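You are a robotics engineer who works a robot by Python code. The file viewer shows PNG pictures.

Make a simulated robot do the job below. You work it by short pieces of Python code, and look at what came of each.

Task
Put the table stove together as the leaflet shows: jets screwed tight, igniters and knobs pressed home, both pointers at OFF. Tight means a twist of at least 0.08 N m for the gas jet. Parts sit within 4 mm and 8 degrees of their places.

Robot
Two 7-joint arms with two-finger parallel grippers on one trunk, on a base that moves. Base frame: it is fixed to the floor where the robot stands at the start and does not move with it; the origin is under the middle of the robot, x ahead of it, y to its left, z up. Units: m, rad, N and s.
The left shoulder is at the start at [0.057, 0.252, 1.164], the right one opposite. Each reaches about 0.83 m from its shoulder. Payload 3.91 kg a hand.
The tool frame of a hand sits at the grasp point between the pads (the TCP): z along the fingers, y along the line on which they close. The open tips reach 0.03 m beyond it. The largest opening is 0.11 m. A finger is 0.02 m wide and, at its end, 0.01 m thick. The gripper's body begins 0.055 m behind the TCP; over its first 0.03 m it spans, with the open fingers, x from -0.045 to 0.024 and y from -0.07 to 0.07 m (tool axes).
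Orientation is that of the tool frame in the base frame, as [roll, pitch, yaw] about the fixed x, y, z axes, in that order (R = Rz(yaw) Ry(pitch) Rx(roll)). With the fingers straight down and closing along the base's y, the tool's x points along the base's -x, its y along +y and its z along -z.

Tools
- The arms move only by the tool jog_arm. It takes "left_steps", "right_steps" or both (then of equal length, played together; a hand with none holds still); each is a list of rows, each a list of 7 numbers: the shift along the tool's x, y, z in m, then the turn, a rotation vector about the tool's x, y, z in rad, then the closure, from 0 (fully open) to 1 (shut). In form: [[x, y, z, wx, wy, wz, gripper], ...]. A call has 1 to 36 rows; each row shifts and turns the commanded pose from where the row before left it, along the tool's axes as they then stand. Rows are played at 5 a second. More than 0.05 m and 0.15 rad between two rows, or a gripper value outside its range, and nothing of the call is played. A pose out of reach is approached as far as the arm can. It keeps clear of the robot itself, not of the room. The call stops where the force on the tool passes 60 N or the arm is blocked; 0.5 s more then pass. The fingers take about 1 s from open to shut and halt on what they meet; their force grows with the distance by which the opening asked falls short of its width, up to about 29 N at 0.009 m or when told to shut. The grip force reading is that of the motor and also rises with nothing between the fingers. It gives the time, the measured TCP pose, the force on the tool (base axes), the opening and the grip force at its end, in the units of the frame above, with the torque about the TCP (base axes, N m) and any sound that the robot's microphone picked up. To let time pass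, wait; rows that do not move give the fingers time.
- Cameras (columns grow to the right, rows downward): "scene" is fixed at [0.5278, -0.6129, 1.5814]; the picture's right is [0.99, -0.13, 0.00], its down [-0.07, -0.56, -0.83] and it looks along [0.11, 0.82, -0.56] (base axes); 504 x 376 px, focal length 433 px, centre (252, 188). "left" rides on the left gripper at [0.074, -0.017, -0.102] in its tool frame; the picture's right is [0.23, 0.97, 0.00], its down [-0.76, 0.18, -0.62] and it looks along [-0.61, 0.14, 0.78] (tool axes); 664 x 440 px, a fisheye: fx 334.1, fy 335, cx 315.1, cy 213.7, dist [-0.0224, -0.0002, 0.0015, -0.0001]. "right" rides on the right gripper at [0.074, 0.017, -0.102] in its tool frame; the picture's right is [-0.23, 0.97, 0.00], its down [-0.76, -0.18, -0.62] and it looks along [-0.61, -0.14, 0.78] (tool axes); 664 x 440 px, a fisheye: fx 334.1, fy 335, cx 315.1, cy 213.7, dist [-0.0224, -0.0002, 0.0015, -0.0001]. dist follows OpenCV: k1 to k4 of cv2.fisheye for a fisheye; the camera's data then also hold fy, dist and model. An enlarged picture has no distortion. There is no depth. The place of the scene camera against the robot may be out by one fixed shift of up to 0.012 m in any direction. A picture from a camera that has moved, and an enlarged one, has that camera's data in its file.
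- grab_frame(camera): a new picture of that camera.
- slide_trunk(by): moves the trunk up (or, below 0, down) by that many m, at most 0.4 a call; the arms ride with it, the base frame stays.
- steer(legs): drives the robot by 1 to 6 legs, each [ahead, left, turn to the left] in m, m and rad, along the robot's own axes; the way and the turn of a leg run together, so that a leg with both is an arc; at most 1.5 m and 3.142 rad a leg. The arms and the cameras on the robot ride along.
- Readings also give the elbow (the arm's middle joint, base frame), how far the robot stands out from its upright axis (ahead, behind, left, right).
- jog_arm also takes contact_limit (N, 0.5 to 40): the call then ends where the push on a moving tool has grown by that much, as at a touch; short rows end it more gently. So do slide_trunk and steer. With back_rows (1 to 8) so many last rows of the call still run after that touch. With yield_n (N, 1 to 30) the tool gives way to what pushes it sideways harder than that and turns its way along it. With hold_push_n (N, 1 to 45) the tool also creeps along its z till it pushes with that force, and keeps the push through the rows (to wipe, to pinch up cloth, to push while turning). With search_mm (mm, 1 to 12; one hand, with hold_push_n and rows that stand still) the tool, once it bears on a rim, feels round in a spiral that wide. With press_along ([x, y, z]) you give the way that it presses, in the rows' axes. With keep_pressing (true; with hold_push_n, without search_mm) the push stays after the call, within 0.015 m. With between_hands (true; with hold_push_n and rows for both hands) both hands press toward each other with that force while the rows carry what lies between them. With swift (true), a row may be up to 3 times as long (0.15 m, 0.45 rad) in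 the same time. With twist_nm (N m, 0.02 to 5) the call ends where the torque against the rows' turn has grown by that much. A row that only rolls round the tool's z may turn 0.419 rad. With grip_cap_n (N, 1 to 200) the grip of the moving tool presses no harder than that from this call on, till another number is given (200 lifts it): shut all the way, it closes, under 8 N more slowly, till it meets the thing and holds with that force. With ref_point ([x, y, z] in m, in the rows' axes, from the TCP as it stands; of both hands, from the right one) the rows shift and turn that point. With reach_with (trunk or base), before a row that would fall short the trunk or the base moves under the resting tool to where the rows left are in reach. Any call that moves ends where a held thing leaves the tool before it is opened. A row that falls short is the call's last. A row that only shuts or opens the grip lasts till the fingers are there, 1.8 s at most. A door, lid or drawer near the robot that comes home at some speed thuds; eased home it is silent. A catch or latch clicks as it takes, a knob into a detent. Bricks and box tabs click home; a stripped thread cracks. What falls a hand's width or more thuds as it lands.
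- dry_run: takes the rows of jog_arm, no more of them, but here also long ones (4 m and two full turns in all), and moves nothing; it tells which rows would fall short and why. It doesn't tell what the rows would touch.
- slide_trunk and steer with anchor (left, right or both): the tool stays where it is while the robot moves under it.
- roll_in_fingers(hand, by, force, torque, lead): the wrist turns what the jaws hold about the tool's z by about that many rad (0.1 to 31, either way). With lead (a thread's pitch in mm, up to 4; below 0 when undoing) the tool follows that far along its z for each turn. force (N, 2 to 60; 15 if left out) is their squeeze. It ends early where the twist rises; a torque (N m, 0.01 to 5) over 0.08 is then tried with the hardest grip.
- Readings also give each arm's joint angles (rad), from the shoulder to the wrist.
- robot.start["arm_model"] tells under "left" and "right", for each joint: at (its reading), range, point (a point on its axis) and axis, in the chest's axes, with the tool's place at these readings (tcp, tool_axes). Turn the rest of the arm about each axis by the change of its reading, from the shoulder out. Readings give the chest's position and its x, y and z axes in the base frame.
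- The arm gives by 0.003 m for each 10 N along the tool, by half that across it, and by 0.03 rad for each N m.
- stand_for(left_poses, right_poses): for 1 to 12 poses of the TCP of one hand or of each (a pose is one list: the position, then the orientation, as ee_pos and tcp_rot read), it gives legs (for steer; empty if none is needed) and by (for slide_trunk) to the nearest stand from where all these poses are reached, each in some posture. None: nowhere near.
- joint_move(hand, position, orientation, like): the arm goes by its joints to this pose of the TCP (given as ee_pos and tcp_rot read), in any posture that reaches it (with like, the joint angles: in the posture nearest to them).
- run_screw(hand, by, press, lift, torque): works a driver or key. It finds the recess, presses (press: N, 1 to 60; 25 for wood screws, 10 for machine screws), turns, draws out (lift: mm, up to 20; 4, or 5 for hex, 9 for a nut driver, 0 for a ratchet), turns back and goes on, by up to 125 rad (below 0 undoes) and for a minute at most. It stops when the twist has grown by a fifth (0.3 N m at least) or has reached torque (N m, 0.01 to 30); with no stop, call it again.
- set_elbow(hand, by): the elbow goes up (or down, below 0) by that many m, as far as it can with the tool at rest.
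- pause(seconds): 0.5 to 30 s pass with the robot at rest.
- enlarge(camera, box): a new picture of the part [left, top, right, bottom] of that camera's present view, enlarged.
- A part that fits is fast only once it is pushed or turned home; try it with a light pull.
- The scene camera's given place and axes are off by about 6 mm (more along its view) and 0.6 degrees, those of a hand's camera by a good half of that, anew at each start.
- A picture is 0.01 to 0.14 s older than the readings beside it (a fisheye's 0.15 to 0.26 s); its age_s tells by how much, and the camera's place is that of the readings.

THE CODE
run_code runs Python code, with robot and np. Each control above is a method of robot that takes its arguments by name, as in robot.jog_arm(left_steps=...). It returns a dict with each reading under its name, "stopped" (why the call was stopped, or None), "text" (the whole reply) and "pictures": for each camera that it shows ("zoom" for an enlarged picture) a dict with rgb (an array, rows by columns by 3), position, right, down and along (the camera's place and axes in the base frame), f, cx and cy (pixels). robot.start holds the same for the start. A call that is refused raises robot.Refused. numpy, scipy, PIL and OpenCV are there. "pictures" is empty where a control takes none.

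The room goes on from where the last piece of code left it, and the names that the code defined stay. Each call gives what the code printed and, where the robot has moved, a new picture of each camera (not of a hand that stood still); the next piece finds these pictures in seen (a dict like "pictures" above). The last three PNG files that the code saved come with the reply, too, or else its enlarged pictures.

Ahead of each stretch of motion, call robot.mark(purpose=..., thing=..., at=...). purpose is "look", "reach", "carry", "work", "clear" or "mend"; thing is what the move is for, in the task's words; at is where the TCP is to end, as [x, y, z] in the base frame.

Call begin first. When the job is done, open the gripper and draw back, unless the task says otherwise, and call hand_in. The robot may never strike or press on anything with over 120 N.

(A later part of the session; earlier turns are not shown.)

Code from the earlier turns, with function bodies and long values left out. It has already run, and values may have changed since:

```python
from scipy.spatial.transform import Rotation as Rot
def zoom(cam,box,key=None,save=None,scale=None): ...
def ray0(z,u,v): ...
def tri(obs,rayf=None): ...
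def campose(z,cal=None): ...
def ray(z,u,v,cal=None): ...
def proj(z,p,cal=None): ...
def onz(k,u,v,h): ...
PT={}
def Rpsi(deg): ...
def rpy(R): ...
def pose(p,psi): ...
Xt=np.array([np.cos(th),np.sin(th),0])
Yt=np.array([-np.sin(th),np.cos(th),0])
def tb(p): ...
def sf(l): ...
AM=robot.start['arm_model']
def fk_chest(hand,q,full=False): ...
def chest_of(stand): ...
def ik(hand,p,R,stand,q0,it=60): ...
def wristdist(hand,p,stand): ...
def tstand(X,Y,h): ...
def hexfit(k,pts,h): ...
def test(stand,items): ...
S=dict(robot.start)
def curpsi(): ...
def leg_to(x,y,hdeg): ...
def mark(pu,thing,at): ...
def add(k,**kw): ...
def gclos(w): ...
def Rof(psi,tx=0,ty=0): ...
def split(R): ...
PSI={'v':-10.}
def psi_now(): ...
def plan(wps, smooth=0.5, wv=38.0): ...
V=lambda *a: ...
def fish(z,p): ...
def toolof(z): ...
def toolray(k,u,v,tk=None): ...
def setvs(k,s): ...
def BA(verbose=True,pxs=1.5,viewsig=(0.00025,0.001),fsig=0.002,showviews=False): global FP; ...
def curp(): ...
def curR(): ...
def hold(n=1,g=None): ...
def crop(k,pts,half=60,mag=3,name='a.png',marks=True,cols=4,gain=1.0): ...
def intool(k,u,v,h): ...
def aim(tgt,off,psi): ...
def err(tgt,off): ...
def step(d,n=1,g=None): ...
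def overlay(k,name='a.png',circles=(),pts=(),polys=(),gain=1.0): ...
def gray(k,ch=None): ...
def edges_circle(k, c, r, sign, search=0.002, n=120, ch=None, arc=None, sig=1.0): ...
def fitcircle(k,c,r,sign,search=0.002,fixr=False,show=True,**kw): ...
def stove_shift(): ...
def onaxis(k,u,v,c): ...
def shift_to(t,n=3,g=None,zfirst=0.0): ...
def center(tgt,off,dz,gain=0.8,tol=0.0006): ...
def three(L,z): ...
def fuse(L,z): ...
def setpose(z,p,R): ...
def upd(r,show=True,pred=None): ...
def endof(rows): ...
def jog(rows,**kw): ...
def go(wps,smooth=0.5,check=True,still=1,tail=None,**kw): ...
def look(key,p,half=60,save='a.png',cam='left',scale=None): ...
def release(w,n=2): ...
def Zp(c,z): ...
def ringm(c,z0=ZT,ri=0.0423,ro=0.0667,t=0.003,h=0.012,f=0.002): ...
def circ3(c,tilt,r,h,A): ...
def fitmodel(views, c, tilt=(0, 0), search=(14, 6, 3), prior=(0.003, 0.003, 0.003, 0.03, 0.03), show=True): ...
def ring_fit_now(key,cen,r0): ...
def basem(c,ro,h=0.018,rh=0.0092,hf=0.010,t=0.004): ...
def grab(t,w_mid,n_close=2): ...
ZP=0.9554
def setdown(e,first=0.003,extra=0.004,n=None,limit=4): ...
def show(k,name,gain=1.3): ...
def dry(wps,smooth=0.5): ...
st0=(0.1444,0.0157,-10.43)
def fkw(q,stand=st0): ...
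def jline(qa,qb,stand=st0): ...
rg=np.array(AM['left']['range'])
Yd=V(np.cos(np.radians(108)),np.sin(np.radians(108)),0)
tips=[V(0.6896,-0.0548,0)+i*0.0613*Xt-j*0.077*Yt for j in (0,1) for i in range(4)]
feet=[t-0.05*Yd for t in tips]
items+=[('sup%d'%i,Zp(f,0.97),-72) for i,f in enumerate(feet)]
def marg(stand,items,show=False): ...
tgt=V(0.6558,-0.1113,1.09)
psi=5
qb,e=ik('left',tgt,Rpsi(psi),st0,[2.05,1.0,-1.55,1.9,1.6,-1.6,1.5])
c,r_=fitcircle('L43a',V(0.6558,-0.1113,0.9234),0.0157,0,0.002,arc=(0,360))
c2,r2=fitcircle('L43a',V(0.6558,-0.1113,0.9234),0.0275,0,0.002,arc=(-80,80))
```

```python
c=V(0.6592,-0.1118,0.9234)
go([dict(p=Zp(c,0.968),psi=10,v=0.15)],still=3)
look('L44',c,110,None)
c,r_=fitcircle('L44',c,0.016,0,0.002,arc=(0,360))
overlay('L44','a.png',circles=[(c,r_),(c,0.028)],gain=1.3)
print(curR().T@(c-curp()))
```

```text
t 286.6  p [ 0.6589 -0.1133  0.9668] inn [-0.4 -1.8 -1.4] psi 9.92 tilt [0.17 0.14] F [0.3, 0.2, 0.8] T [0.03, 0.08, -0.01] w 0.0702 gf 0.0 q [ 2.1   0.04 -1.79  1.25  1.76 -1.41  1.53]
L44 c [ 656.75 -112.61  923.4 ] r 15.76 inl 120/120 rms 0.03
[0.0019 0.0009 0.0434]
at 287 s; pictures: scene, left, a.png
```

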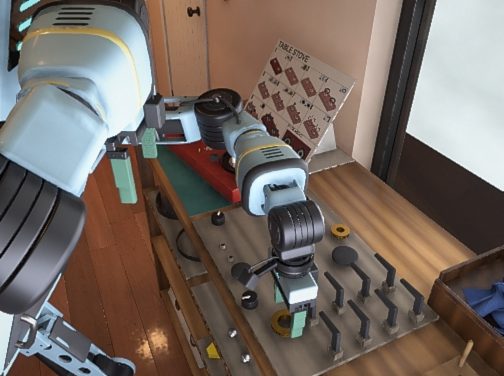

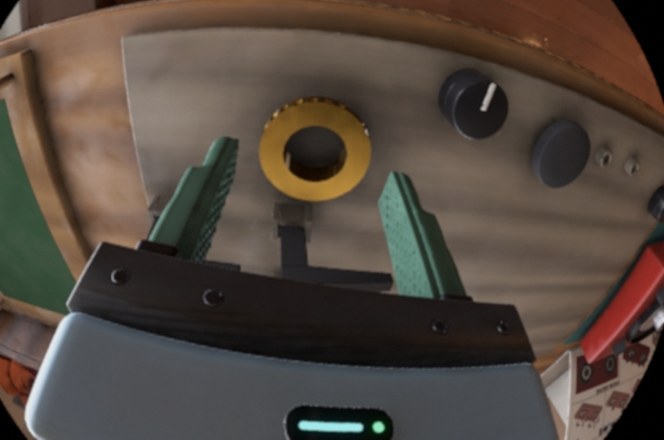

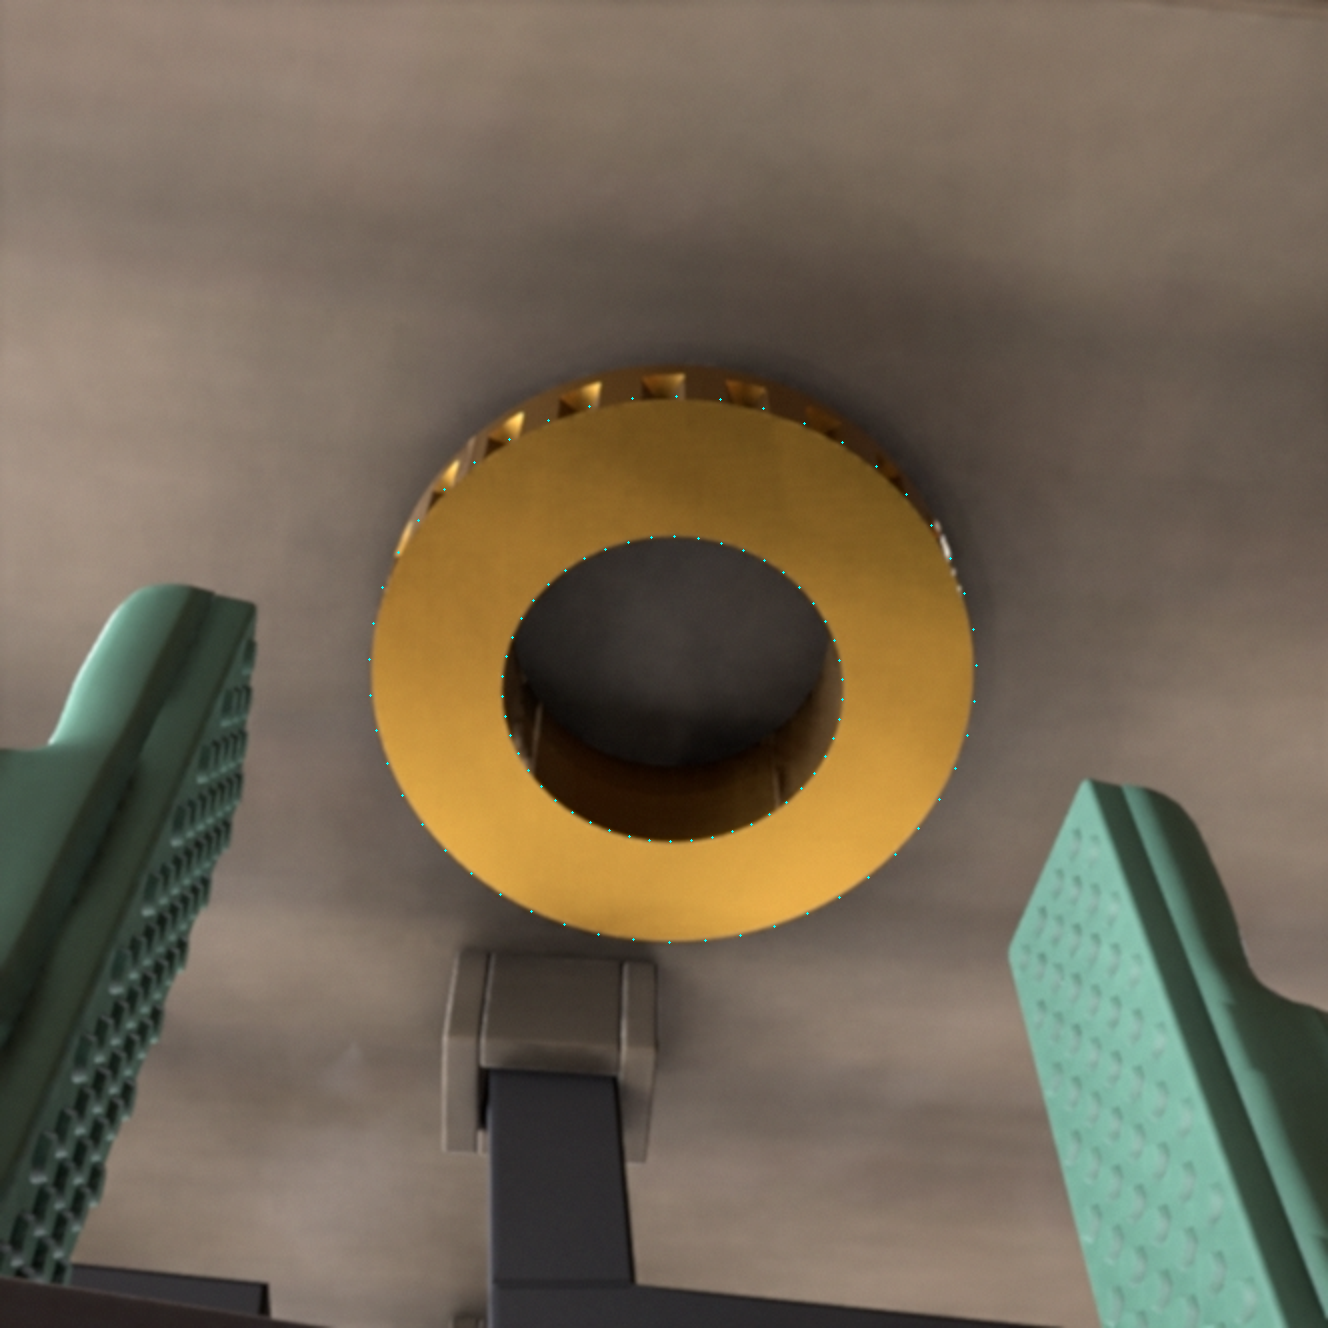

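```python
look('L44d',V(0.589,0.033,0.92),45,None);look('L44e',V(0.596,-0.049,0.928),50,None)
c=c+V(0.0004,0.0002,0)
grab(Zp(c,0.9410)-curR()@V(0,0.0003,0),0.061)
gz=curp()[2]; off=V(0,0.0003,gz-0.9234)   # crown top centre in tool frame
psi=40
hov=aim(Zp(PT['ringL'],0.9734+0.016+0.014),off,psi)
mark('carry','large burner crown',aim(Zp(PT['ringL'],0.9834),off,psi))
p0=curp()
go([dict(p=p0+V(0,0,0.012),v=0.05),dict(p=Zp(p0,1.01)),dict(p=V(0.65,0.0,1.045),psi=14),dict(p=V(0.61,0.35,1.055),psi=28),dict(p=Zp(hov,1.05),psi=psi),dict(p=hov,v=0.1)],still=3)
look('L45',curp()-V(0,0,0.035),105,None)
cb,rb=fitcircle('L45',curp()+curR()@off,0.016,0,0.002,arc=(0,360))
print('off',curR().T@(cb-curp()),off)
overlay('L45','a.png',circles=[(cb,rb),(Zp(PT['ringL'],0.9734),0.0245),(Zp(PT['ringL'],ZP),0.0245)],gain=1.3)
```

```text
t 288.6  p [ 0.6568 -0.1113  0.9415] inn [-0.5  2.1  0.7] psi 9.98 tilt [ 0.18 -0.16] F [-0.6, 0.3, 0.4] T [0.0, -0.03, 0.0] w 0.0541 gf 29.3 q [ 2.06  0.05 -1.81  1.26  1.72 -1.38  1.55]
t 294.5  p [0.5161 0.6316 1.0213] inn [-0.9  0.4 -0.2] psi 40.37 tilt [-0.06 -0.17] F [0.2, -0.1, -1.6] T [0.03, 0.04, -0.01] w 0.0541 gf 29.3 q [ 2.15  1.92 -1.55  1.69  1.54 -1.76  0.65]
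L45 c [ 515.3   630.74 1003.21] r 15.70 inl 97/114 rms 0.07
off [ 0.0012 -0.      0.0181] [0.     0.0003 0.0181]
at 295 s; pictures: scene, left, a.png
```

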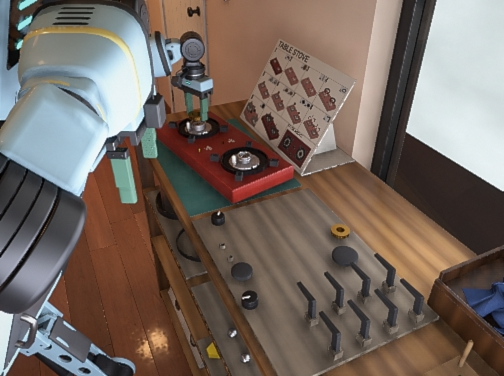

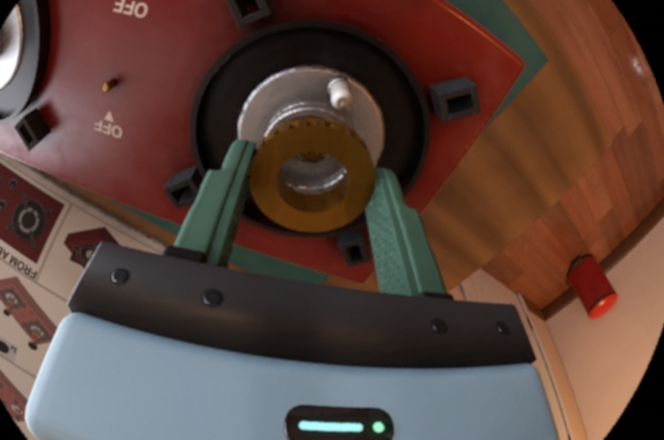

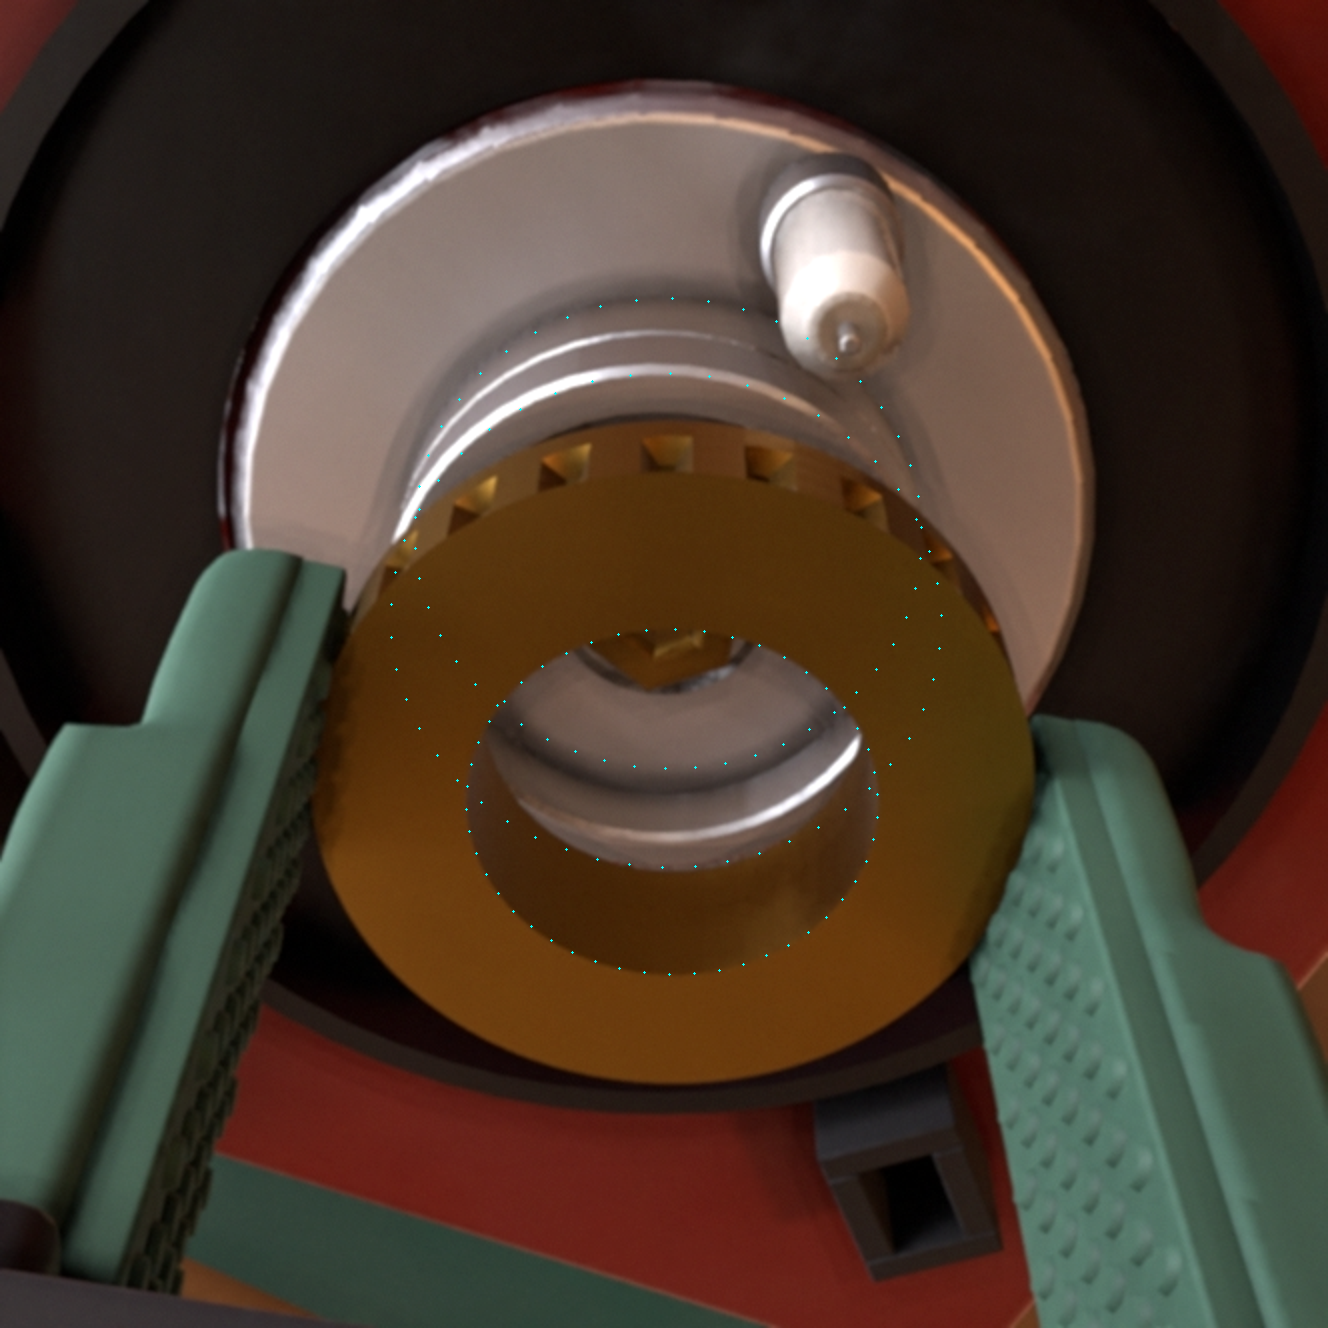

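```python
t1,_=fitcircle('L45',Zp(PT['ringL'],0.9734),0.0239,1,0.0012,arc=(225,300),fixr=True)
t2,_=fitcircle('L45',Zp(PT['ringL'],0.9734),0.02156,-1,0.0012,arc=(45,85),fixr=True)
tg,_=fitmodel([('L45',0.0239,0,1,(150,200)),('L45',0.0239,0,1,(222,250)),('L45',0.02156,0,-1,(10,80))],Zp(PT['ringL'],0.9734),search=(10,5,3),prior=(0.003,0.003,0.0003,0.002,0.002))
cb,tl=fitmodel([('L45',0.0157,0,0,(0,360)),('L45',0.0275,0,0,(-20,100))],cb,search=(6,3),prior=(0.003,0.003,0.001,0.02,0.02))
overlay('L45','a.png',circles=[(cb,0.0157),(cb,0.0275),(tg,0.0239),(tg,0.02156)],gain=1.3)
off=curR().T@(cb-curp());print(off)
e=err(tg+V(0,0,0.010),off)/1000
```

```text
L45 c [517.11 630.68 973.4 ] r 23.90 inl 120/120 rms 0.05
L45 c [517.24 631.06 973.4 ] r 21.56 inl 120/120 rms 0.03
fit c [516.68 630.44 974.54] tilt deg [ 0.02 -0.01] n [7, 14, 22] med res px 0.19
fit c [ 515.24  630.7  1003.32] tilt deg [-0.15 -0.48] n [147, 60] med res px 0.36
[ 0.0013 -0.      0.018 ]
part-target mm [-1.44  0.26 18.78]
at 295 s; pictures: a.png
```

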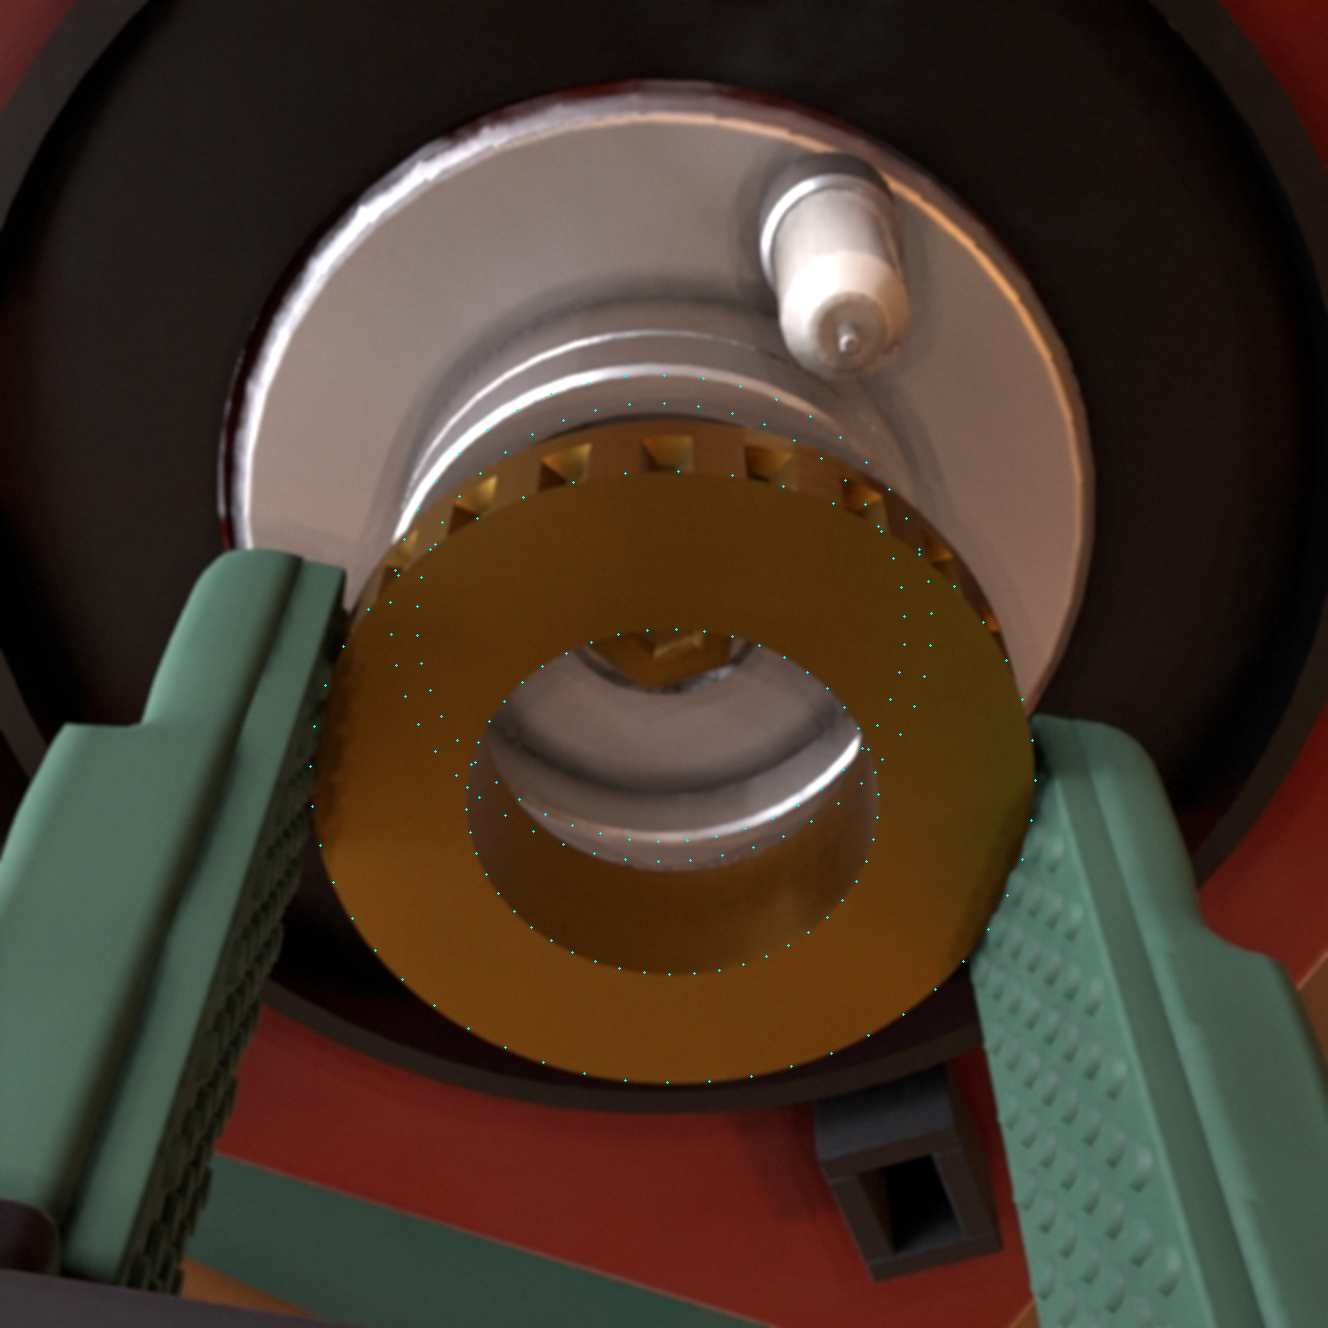

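```python
e=err(V(0.5170,0.6308,0.9834),off)/1000
setdown(e,limit=5)
print(curp()+curR()@off)
```

```text
part-target mm [-1.76 -0.1  19.92]
t 297.1 STOP p [0.5159 0.6307 1.0024] inn None psi 40.39 tilt [ 0.01 -0.17] F [1.1, 0.1, 0.4] T [0.04, -0.01, -0.02] w 0.0541 gf 28.3 q [ 2.13  1.93 -1.59  1.7   1.53 -1.69  0.65]
    stopped in row 10 (left hand): the force on the tool changed by as much as was asked; the commanded pose now lies on the row's line, as far along as the tool got
[0.515  0.6298 0.9845]
at 297 s; pictures: scene, left
```

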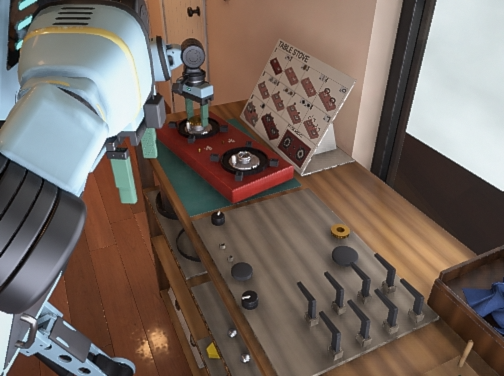

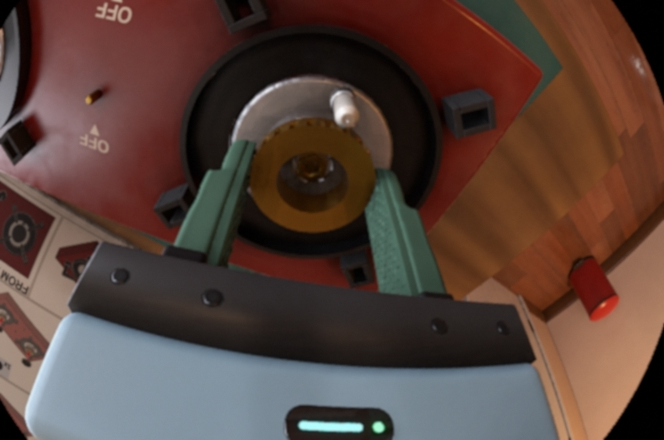

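```python
mark('clear','large burner crown',curp()+V(0,0,0.05))
release(0.066,2)
look('L46',curp()-V(0,0,0.03),110,None)
cb,tl=fitmodel([('L46',0.0157,0,0,(0,360)),('L46',0.0275,0,0,(-30,110))],V(0.516,0.6305,0.984),search=(20,10,4),prior=(0.003,0.003,0.002,0.03,0.03))
overlay('L46','a.png',circles=[(cb,0.0157),(cb,0.0275),(Zp(cb,ZP),0.0415),(Zp(cb,0.9674),0.007)],gain=1.3)
zoom('scene',[160,100,244,163],'S21','b.png');
```

```text
t 297.8  p [0.5158 0.6307 1.0024] inn [-0.  0. -0.] psi 40.39 tilt [ 0.04 -0.14] F [0.9, 0.8, 0.1] T [0.01, 0.0, 0.0] w 0.0667 gf 0.0 q [ 2.13  1.93 -1.59  1.7   1.53 -1.69  0.65]
fit c [515.28 630.09 983.89] tilt deg [ 0.47 -0.48] n [146, 68] med res px 0.45
at 298 s; pictures: scene, left, a.png, b.png
```

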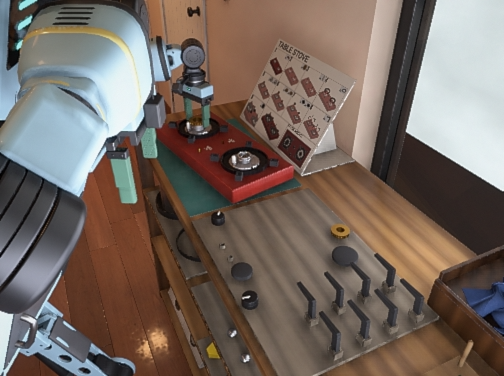

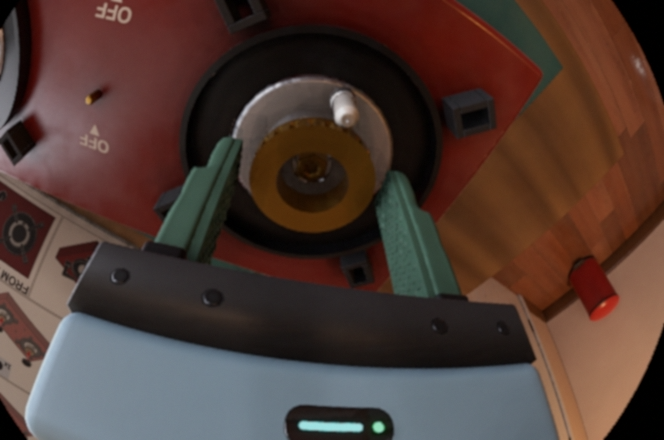

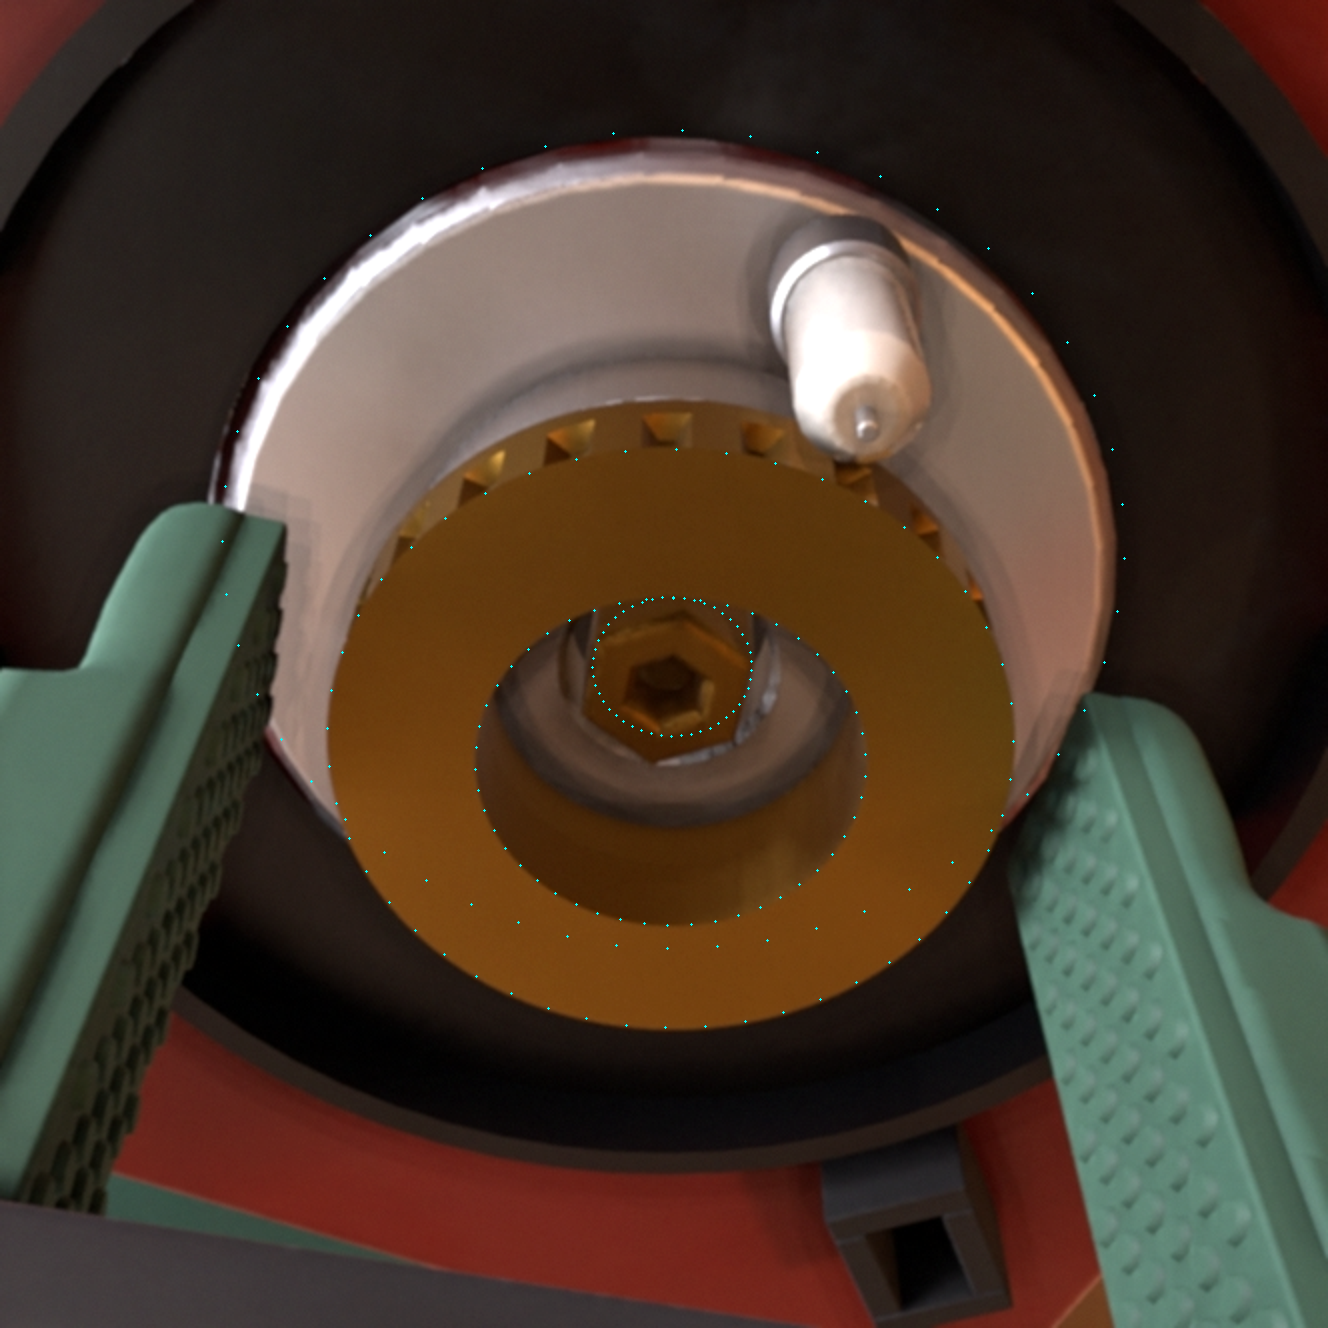

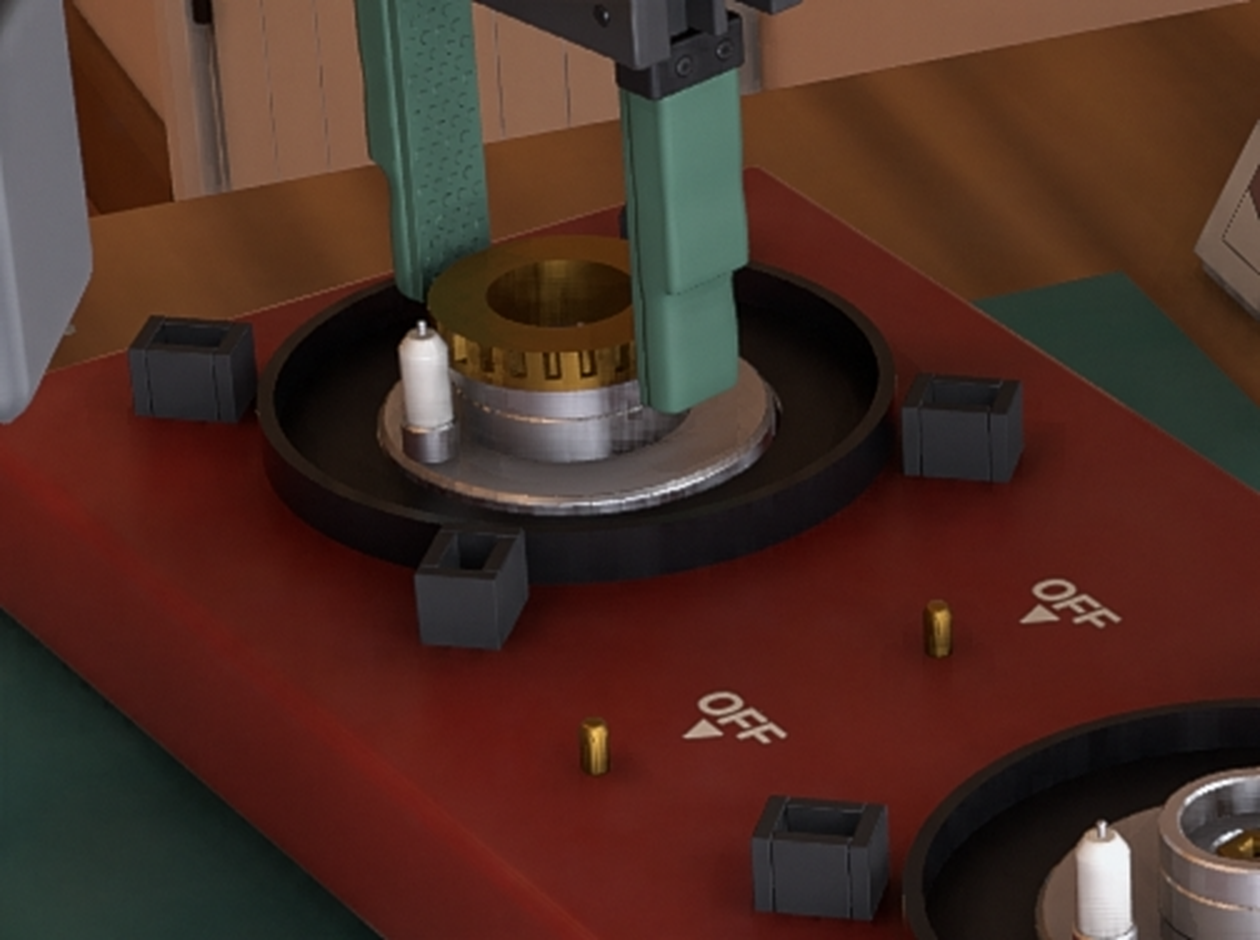

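```python
cs,rs=fitcircle('L25b',V(0.8321,0.1297,0.9233),0.0097,0,0.002,arc=(0,360))
cs2,rs2=fitcircle('L25b',cs,0.0215,0,0.002,arc=(-60,60))
p0=curp()
mark('reach','small burner crown',Zp(cs,0.941))
go([dict(p=Zp(p0,1.045),v=0.12),dict(p=V(0.60,0.50,1.06),psi=32),dict(p=V(0.79,0.19,1.04),psi=14,w=0.057),dict(p=Zp(cs,1.0),psi=10),dict(p=Zp(cs,0.968),v=0.12)],still=3)
look('L47',cs,100,None)
c,r_=fitcircle('L47',cs,0.0097,0,0.002,arc=(0,360))
c2,r2=fitcircle('L47',c,0.0215,0,0.002,arc=(-60,80))
overlay('L47','a.png',circles=[(c,r_),(c2,r2)],gain=1.3)
print(curR().T@(c-curp()))
look('L47b',V(0.819,0.05,0.92),60,'b.png');show('L44d','c.png')
```

```text
L25b c [833.61 129.99 923.3 ] r 9.83 inl 118/119 rms 0.04
L25b c [833.72 130.04 923.3 ] r 21.75 inl 72/104 rms 0.06
t 302.7  p [0.8318 0.1303 0.9683] inn [-1.8  0.4  0.3] psi 9.93 tilt [0.1 0. ] F [-0.1, 0.4, 0.0] T [0.01, 0.02, 0.06] w 0.0582 gf 0.0 q [ 1.97  0.41 -1.56  0.9   1.56 -1.57  0.85]
L47 c [833.7  128.88 923.3 ] r 9.81 inl 117/118 rms 0.02
L47 c [833.81 128.9  923.3 ] r 21.75 inl 120/120 rms 0.02
[-0.0016 -0.0018  0.045 ]
at 303 s; pictures: scene, left, a.png, b.png, c.png
```

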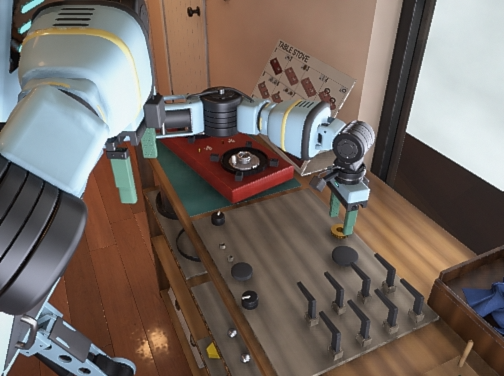

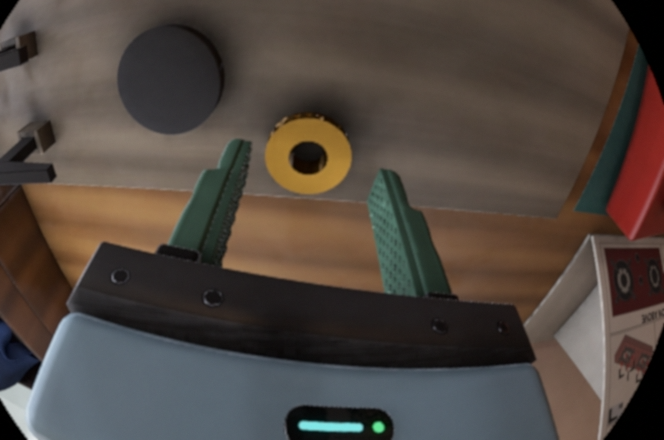

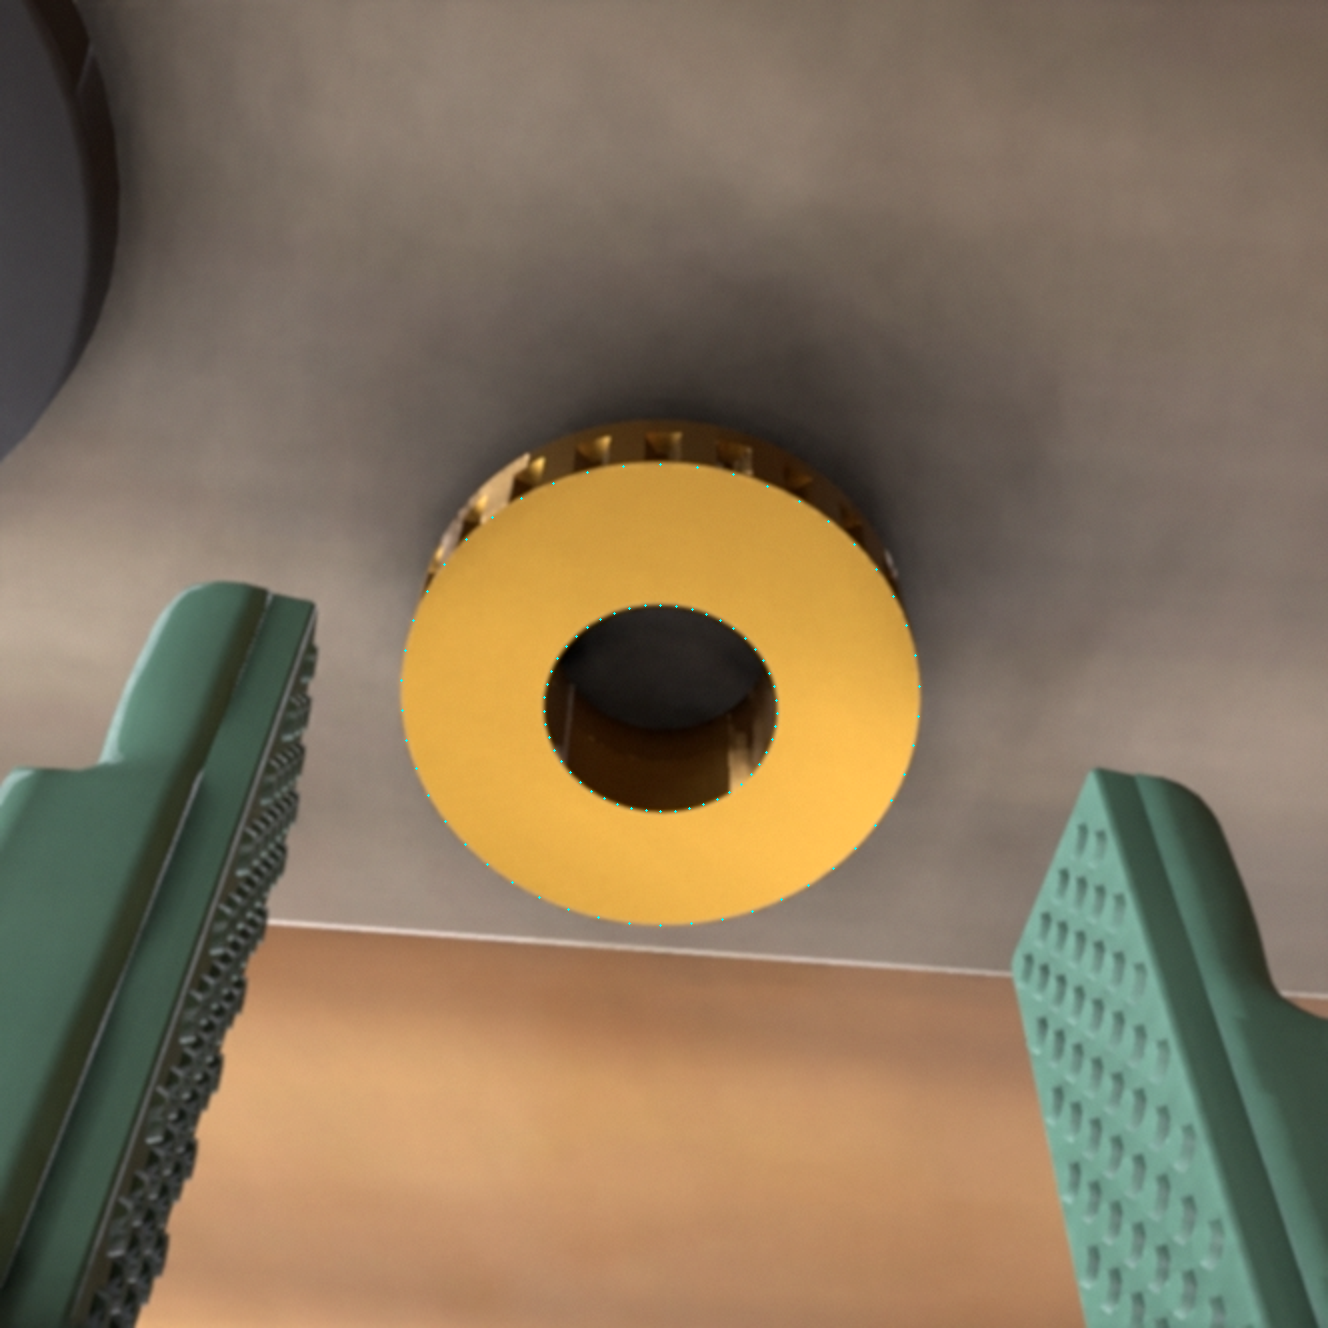

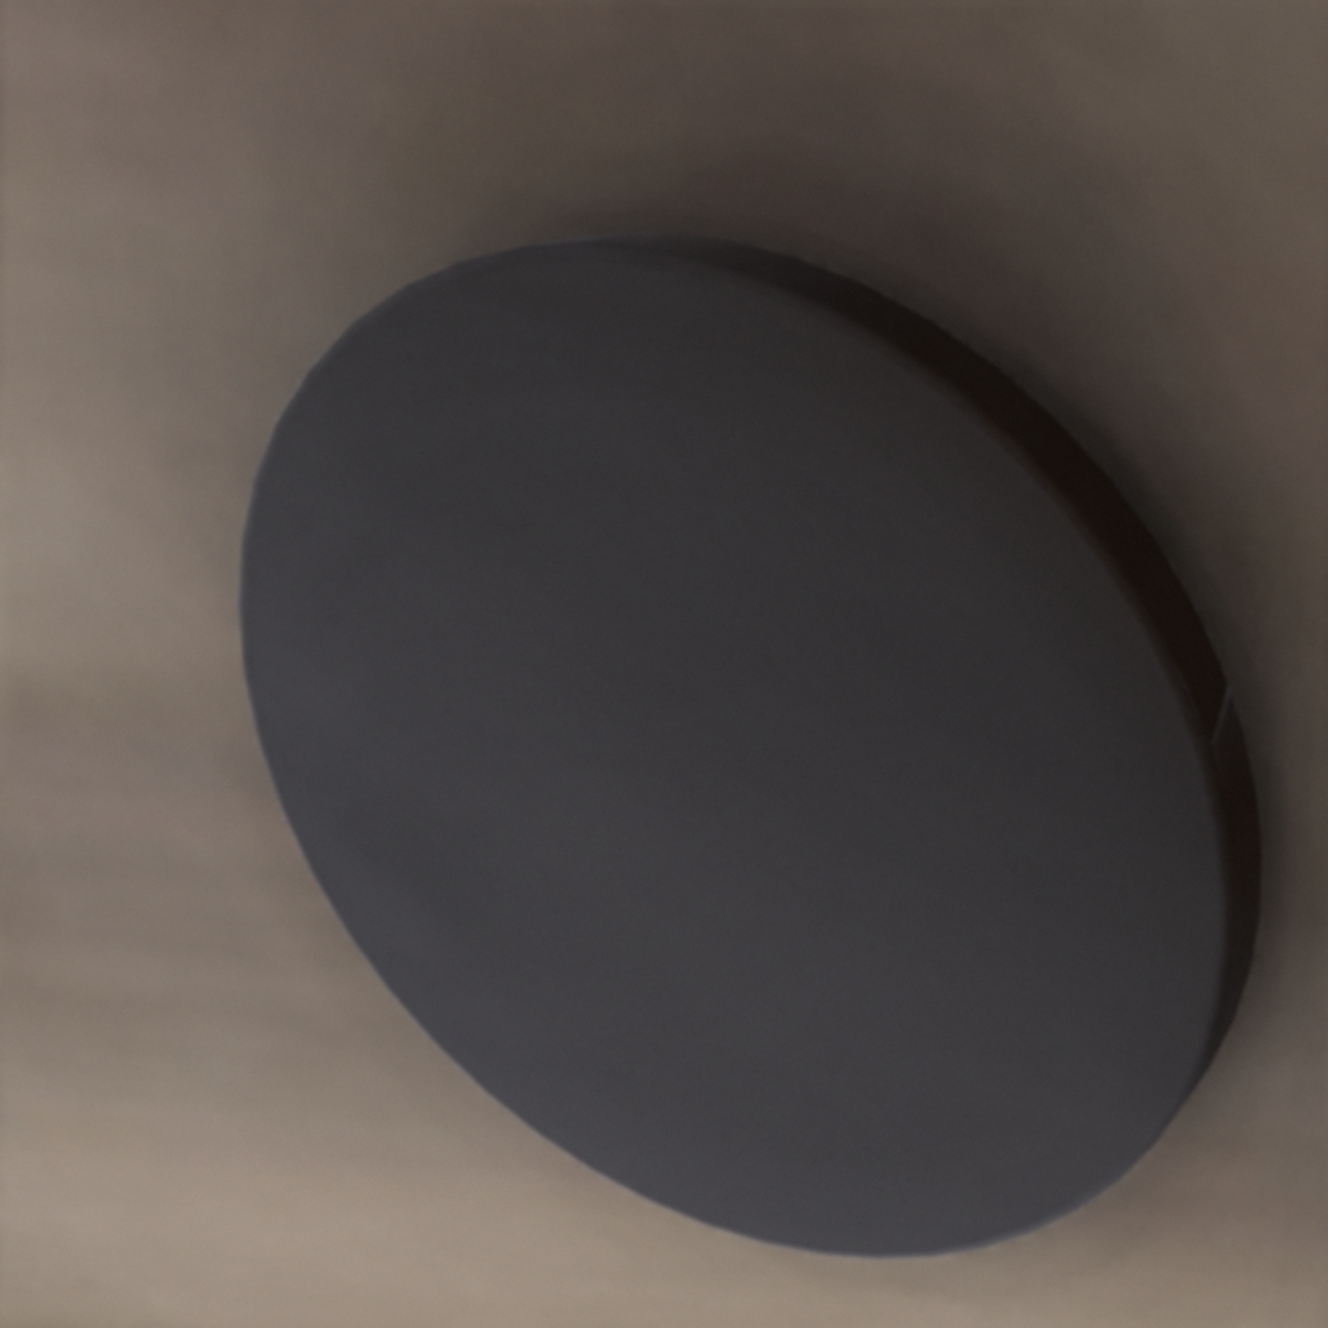

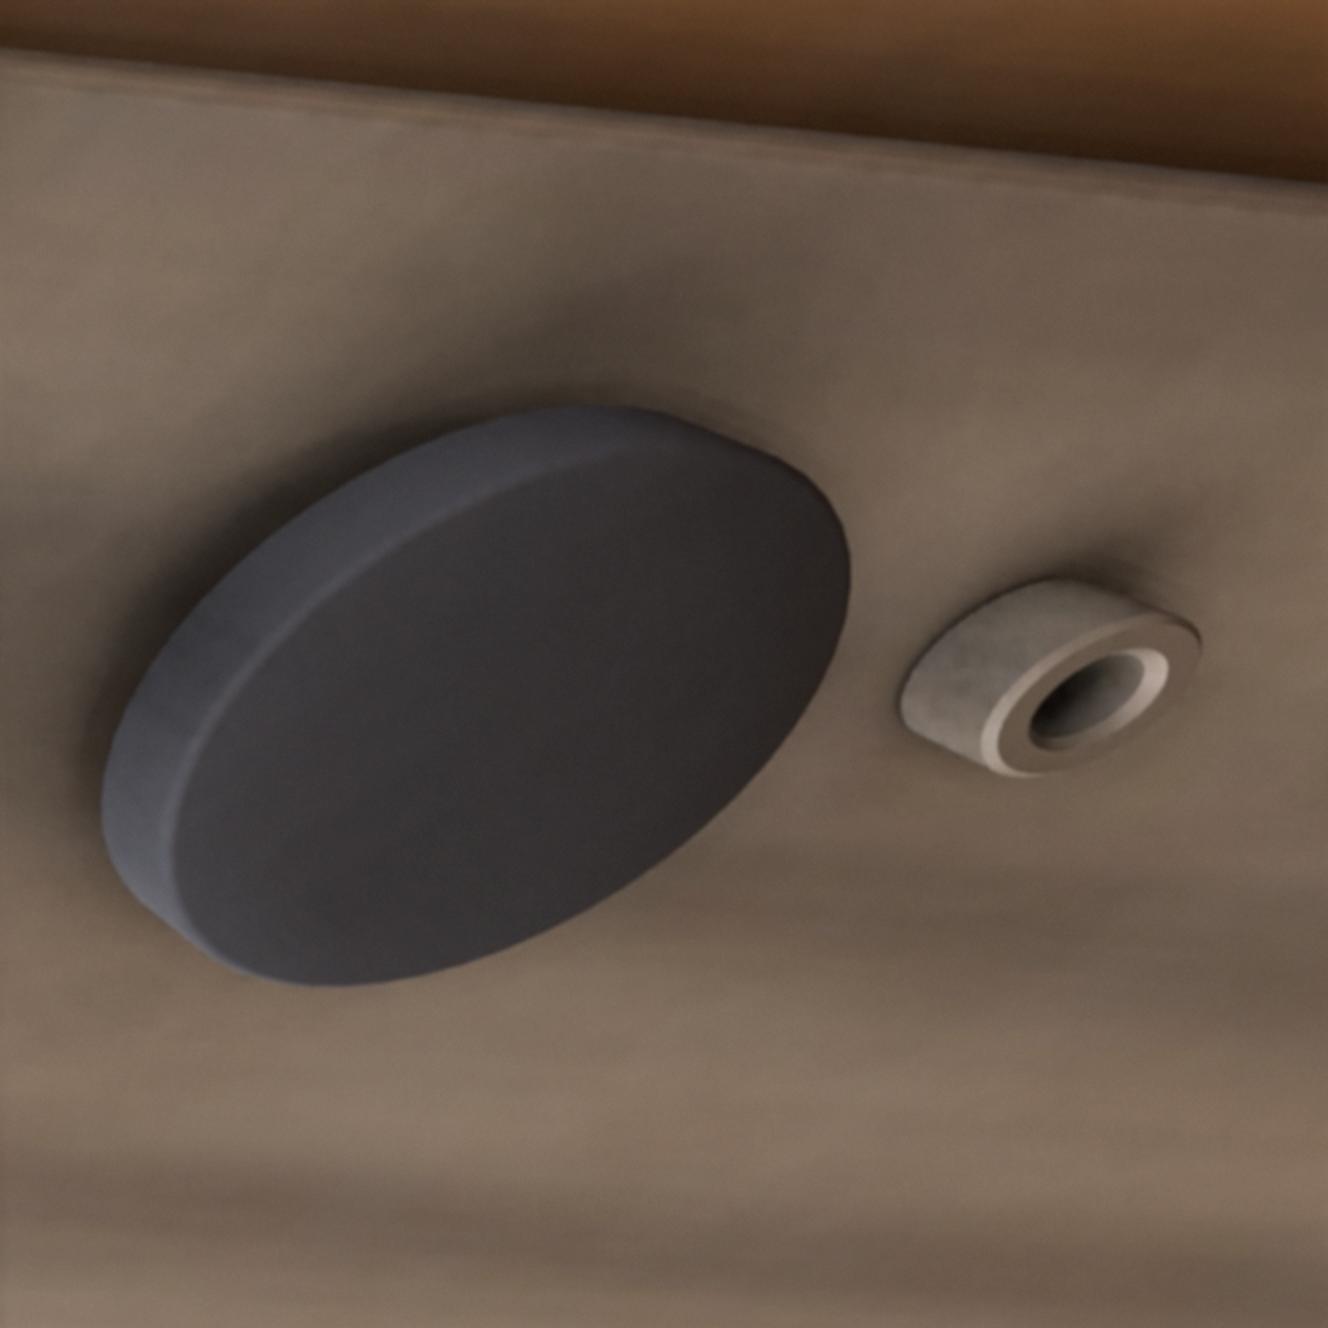

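```python
c=c-V(0.0005,0,0)
grab(Zp(c,0.9418)-curR()@V(0,0.0003,0),0.049)
gz=curp()[2]; off=V(0,0.0003,gz-0.9238)
psi=29
hov=aim(Zp(PT['ringS'],0.9734+0.016+0.010),off,psi)
mark('carry','small burner crown',aim(Zp(PT['ringS'],0.9834),off,psi))
p0=curp()
go([dict(p=p0+V(0,0,0.012),v=0.05),dict(p=p0+V(-0.01,0.01,0.07)),dict(p=V(0.76,0.23,1.05),psi=17),dict(p=Zp(hov,1.05),psi=psi),dict(p=hov,v=0.1)],still=3)
look('L48',curp()-V(0,0,0.035),95,None)
cb,tl=fitmodel([('L48',0.0097,0,0,(0,360)),('L48',0.0215,0,0,(-30,90))],curp()+curR()@off,search=(25,10,4),prior=(0.003,0.003,0.002,0.02,0.02))
print('off',curR().T@(cb-curp()),off)
t1,_=fitcircle('L48',Zp(PT['ringS'],0.9734),0.0179,1,0.0015,arc=(215,280),fixr=True)
overlay('L48','a.png',circles=[(cb,0.0097),(cb,0.0215),(t1,0.0179),(t1,0.01556),(Zp(t1,ZP),0.0396)],gain=1.3)
```

```text
t 304.8  p [0.8333 0.1278 0.9419] inn [ 0.1 -1.1  0.2] psi 9.94 tilt [0.13 0.13] F [0.1, 0.7, -0.3] T [0.01, -0.02, -0.01] w 0.0431 gf 28.6 q [ 1.92  0.39 -1.58  0.87  1.55 -1.52  0.83]
t 308.7  p [0.6405 0.4137 1.0153] inn [ 2.4  1.2 -2.3] psi 29.01 tilt [0.02 0.25] F [-0.1, -0.7, -1.0] T [0.0, -0.03, -0.01] w 0.0431 gf 28.6 q [ 2.03  1.44 -1.51  1.86  1.61 -1.68  1.1 ]
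fit c [640.34 413.39 998.57] tilt deg [ 0.37 -0.07] n [174, 60] med res px 0.15
off [ 0.0002 -0.0002  0.0168] [0.     0.0003 0.0181]
L48 c [638.49 413.27 973.4 ] r 17.90 inl 120/120 rms 0.02
at 309 s; pictures: scene, left, a.png
```

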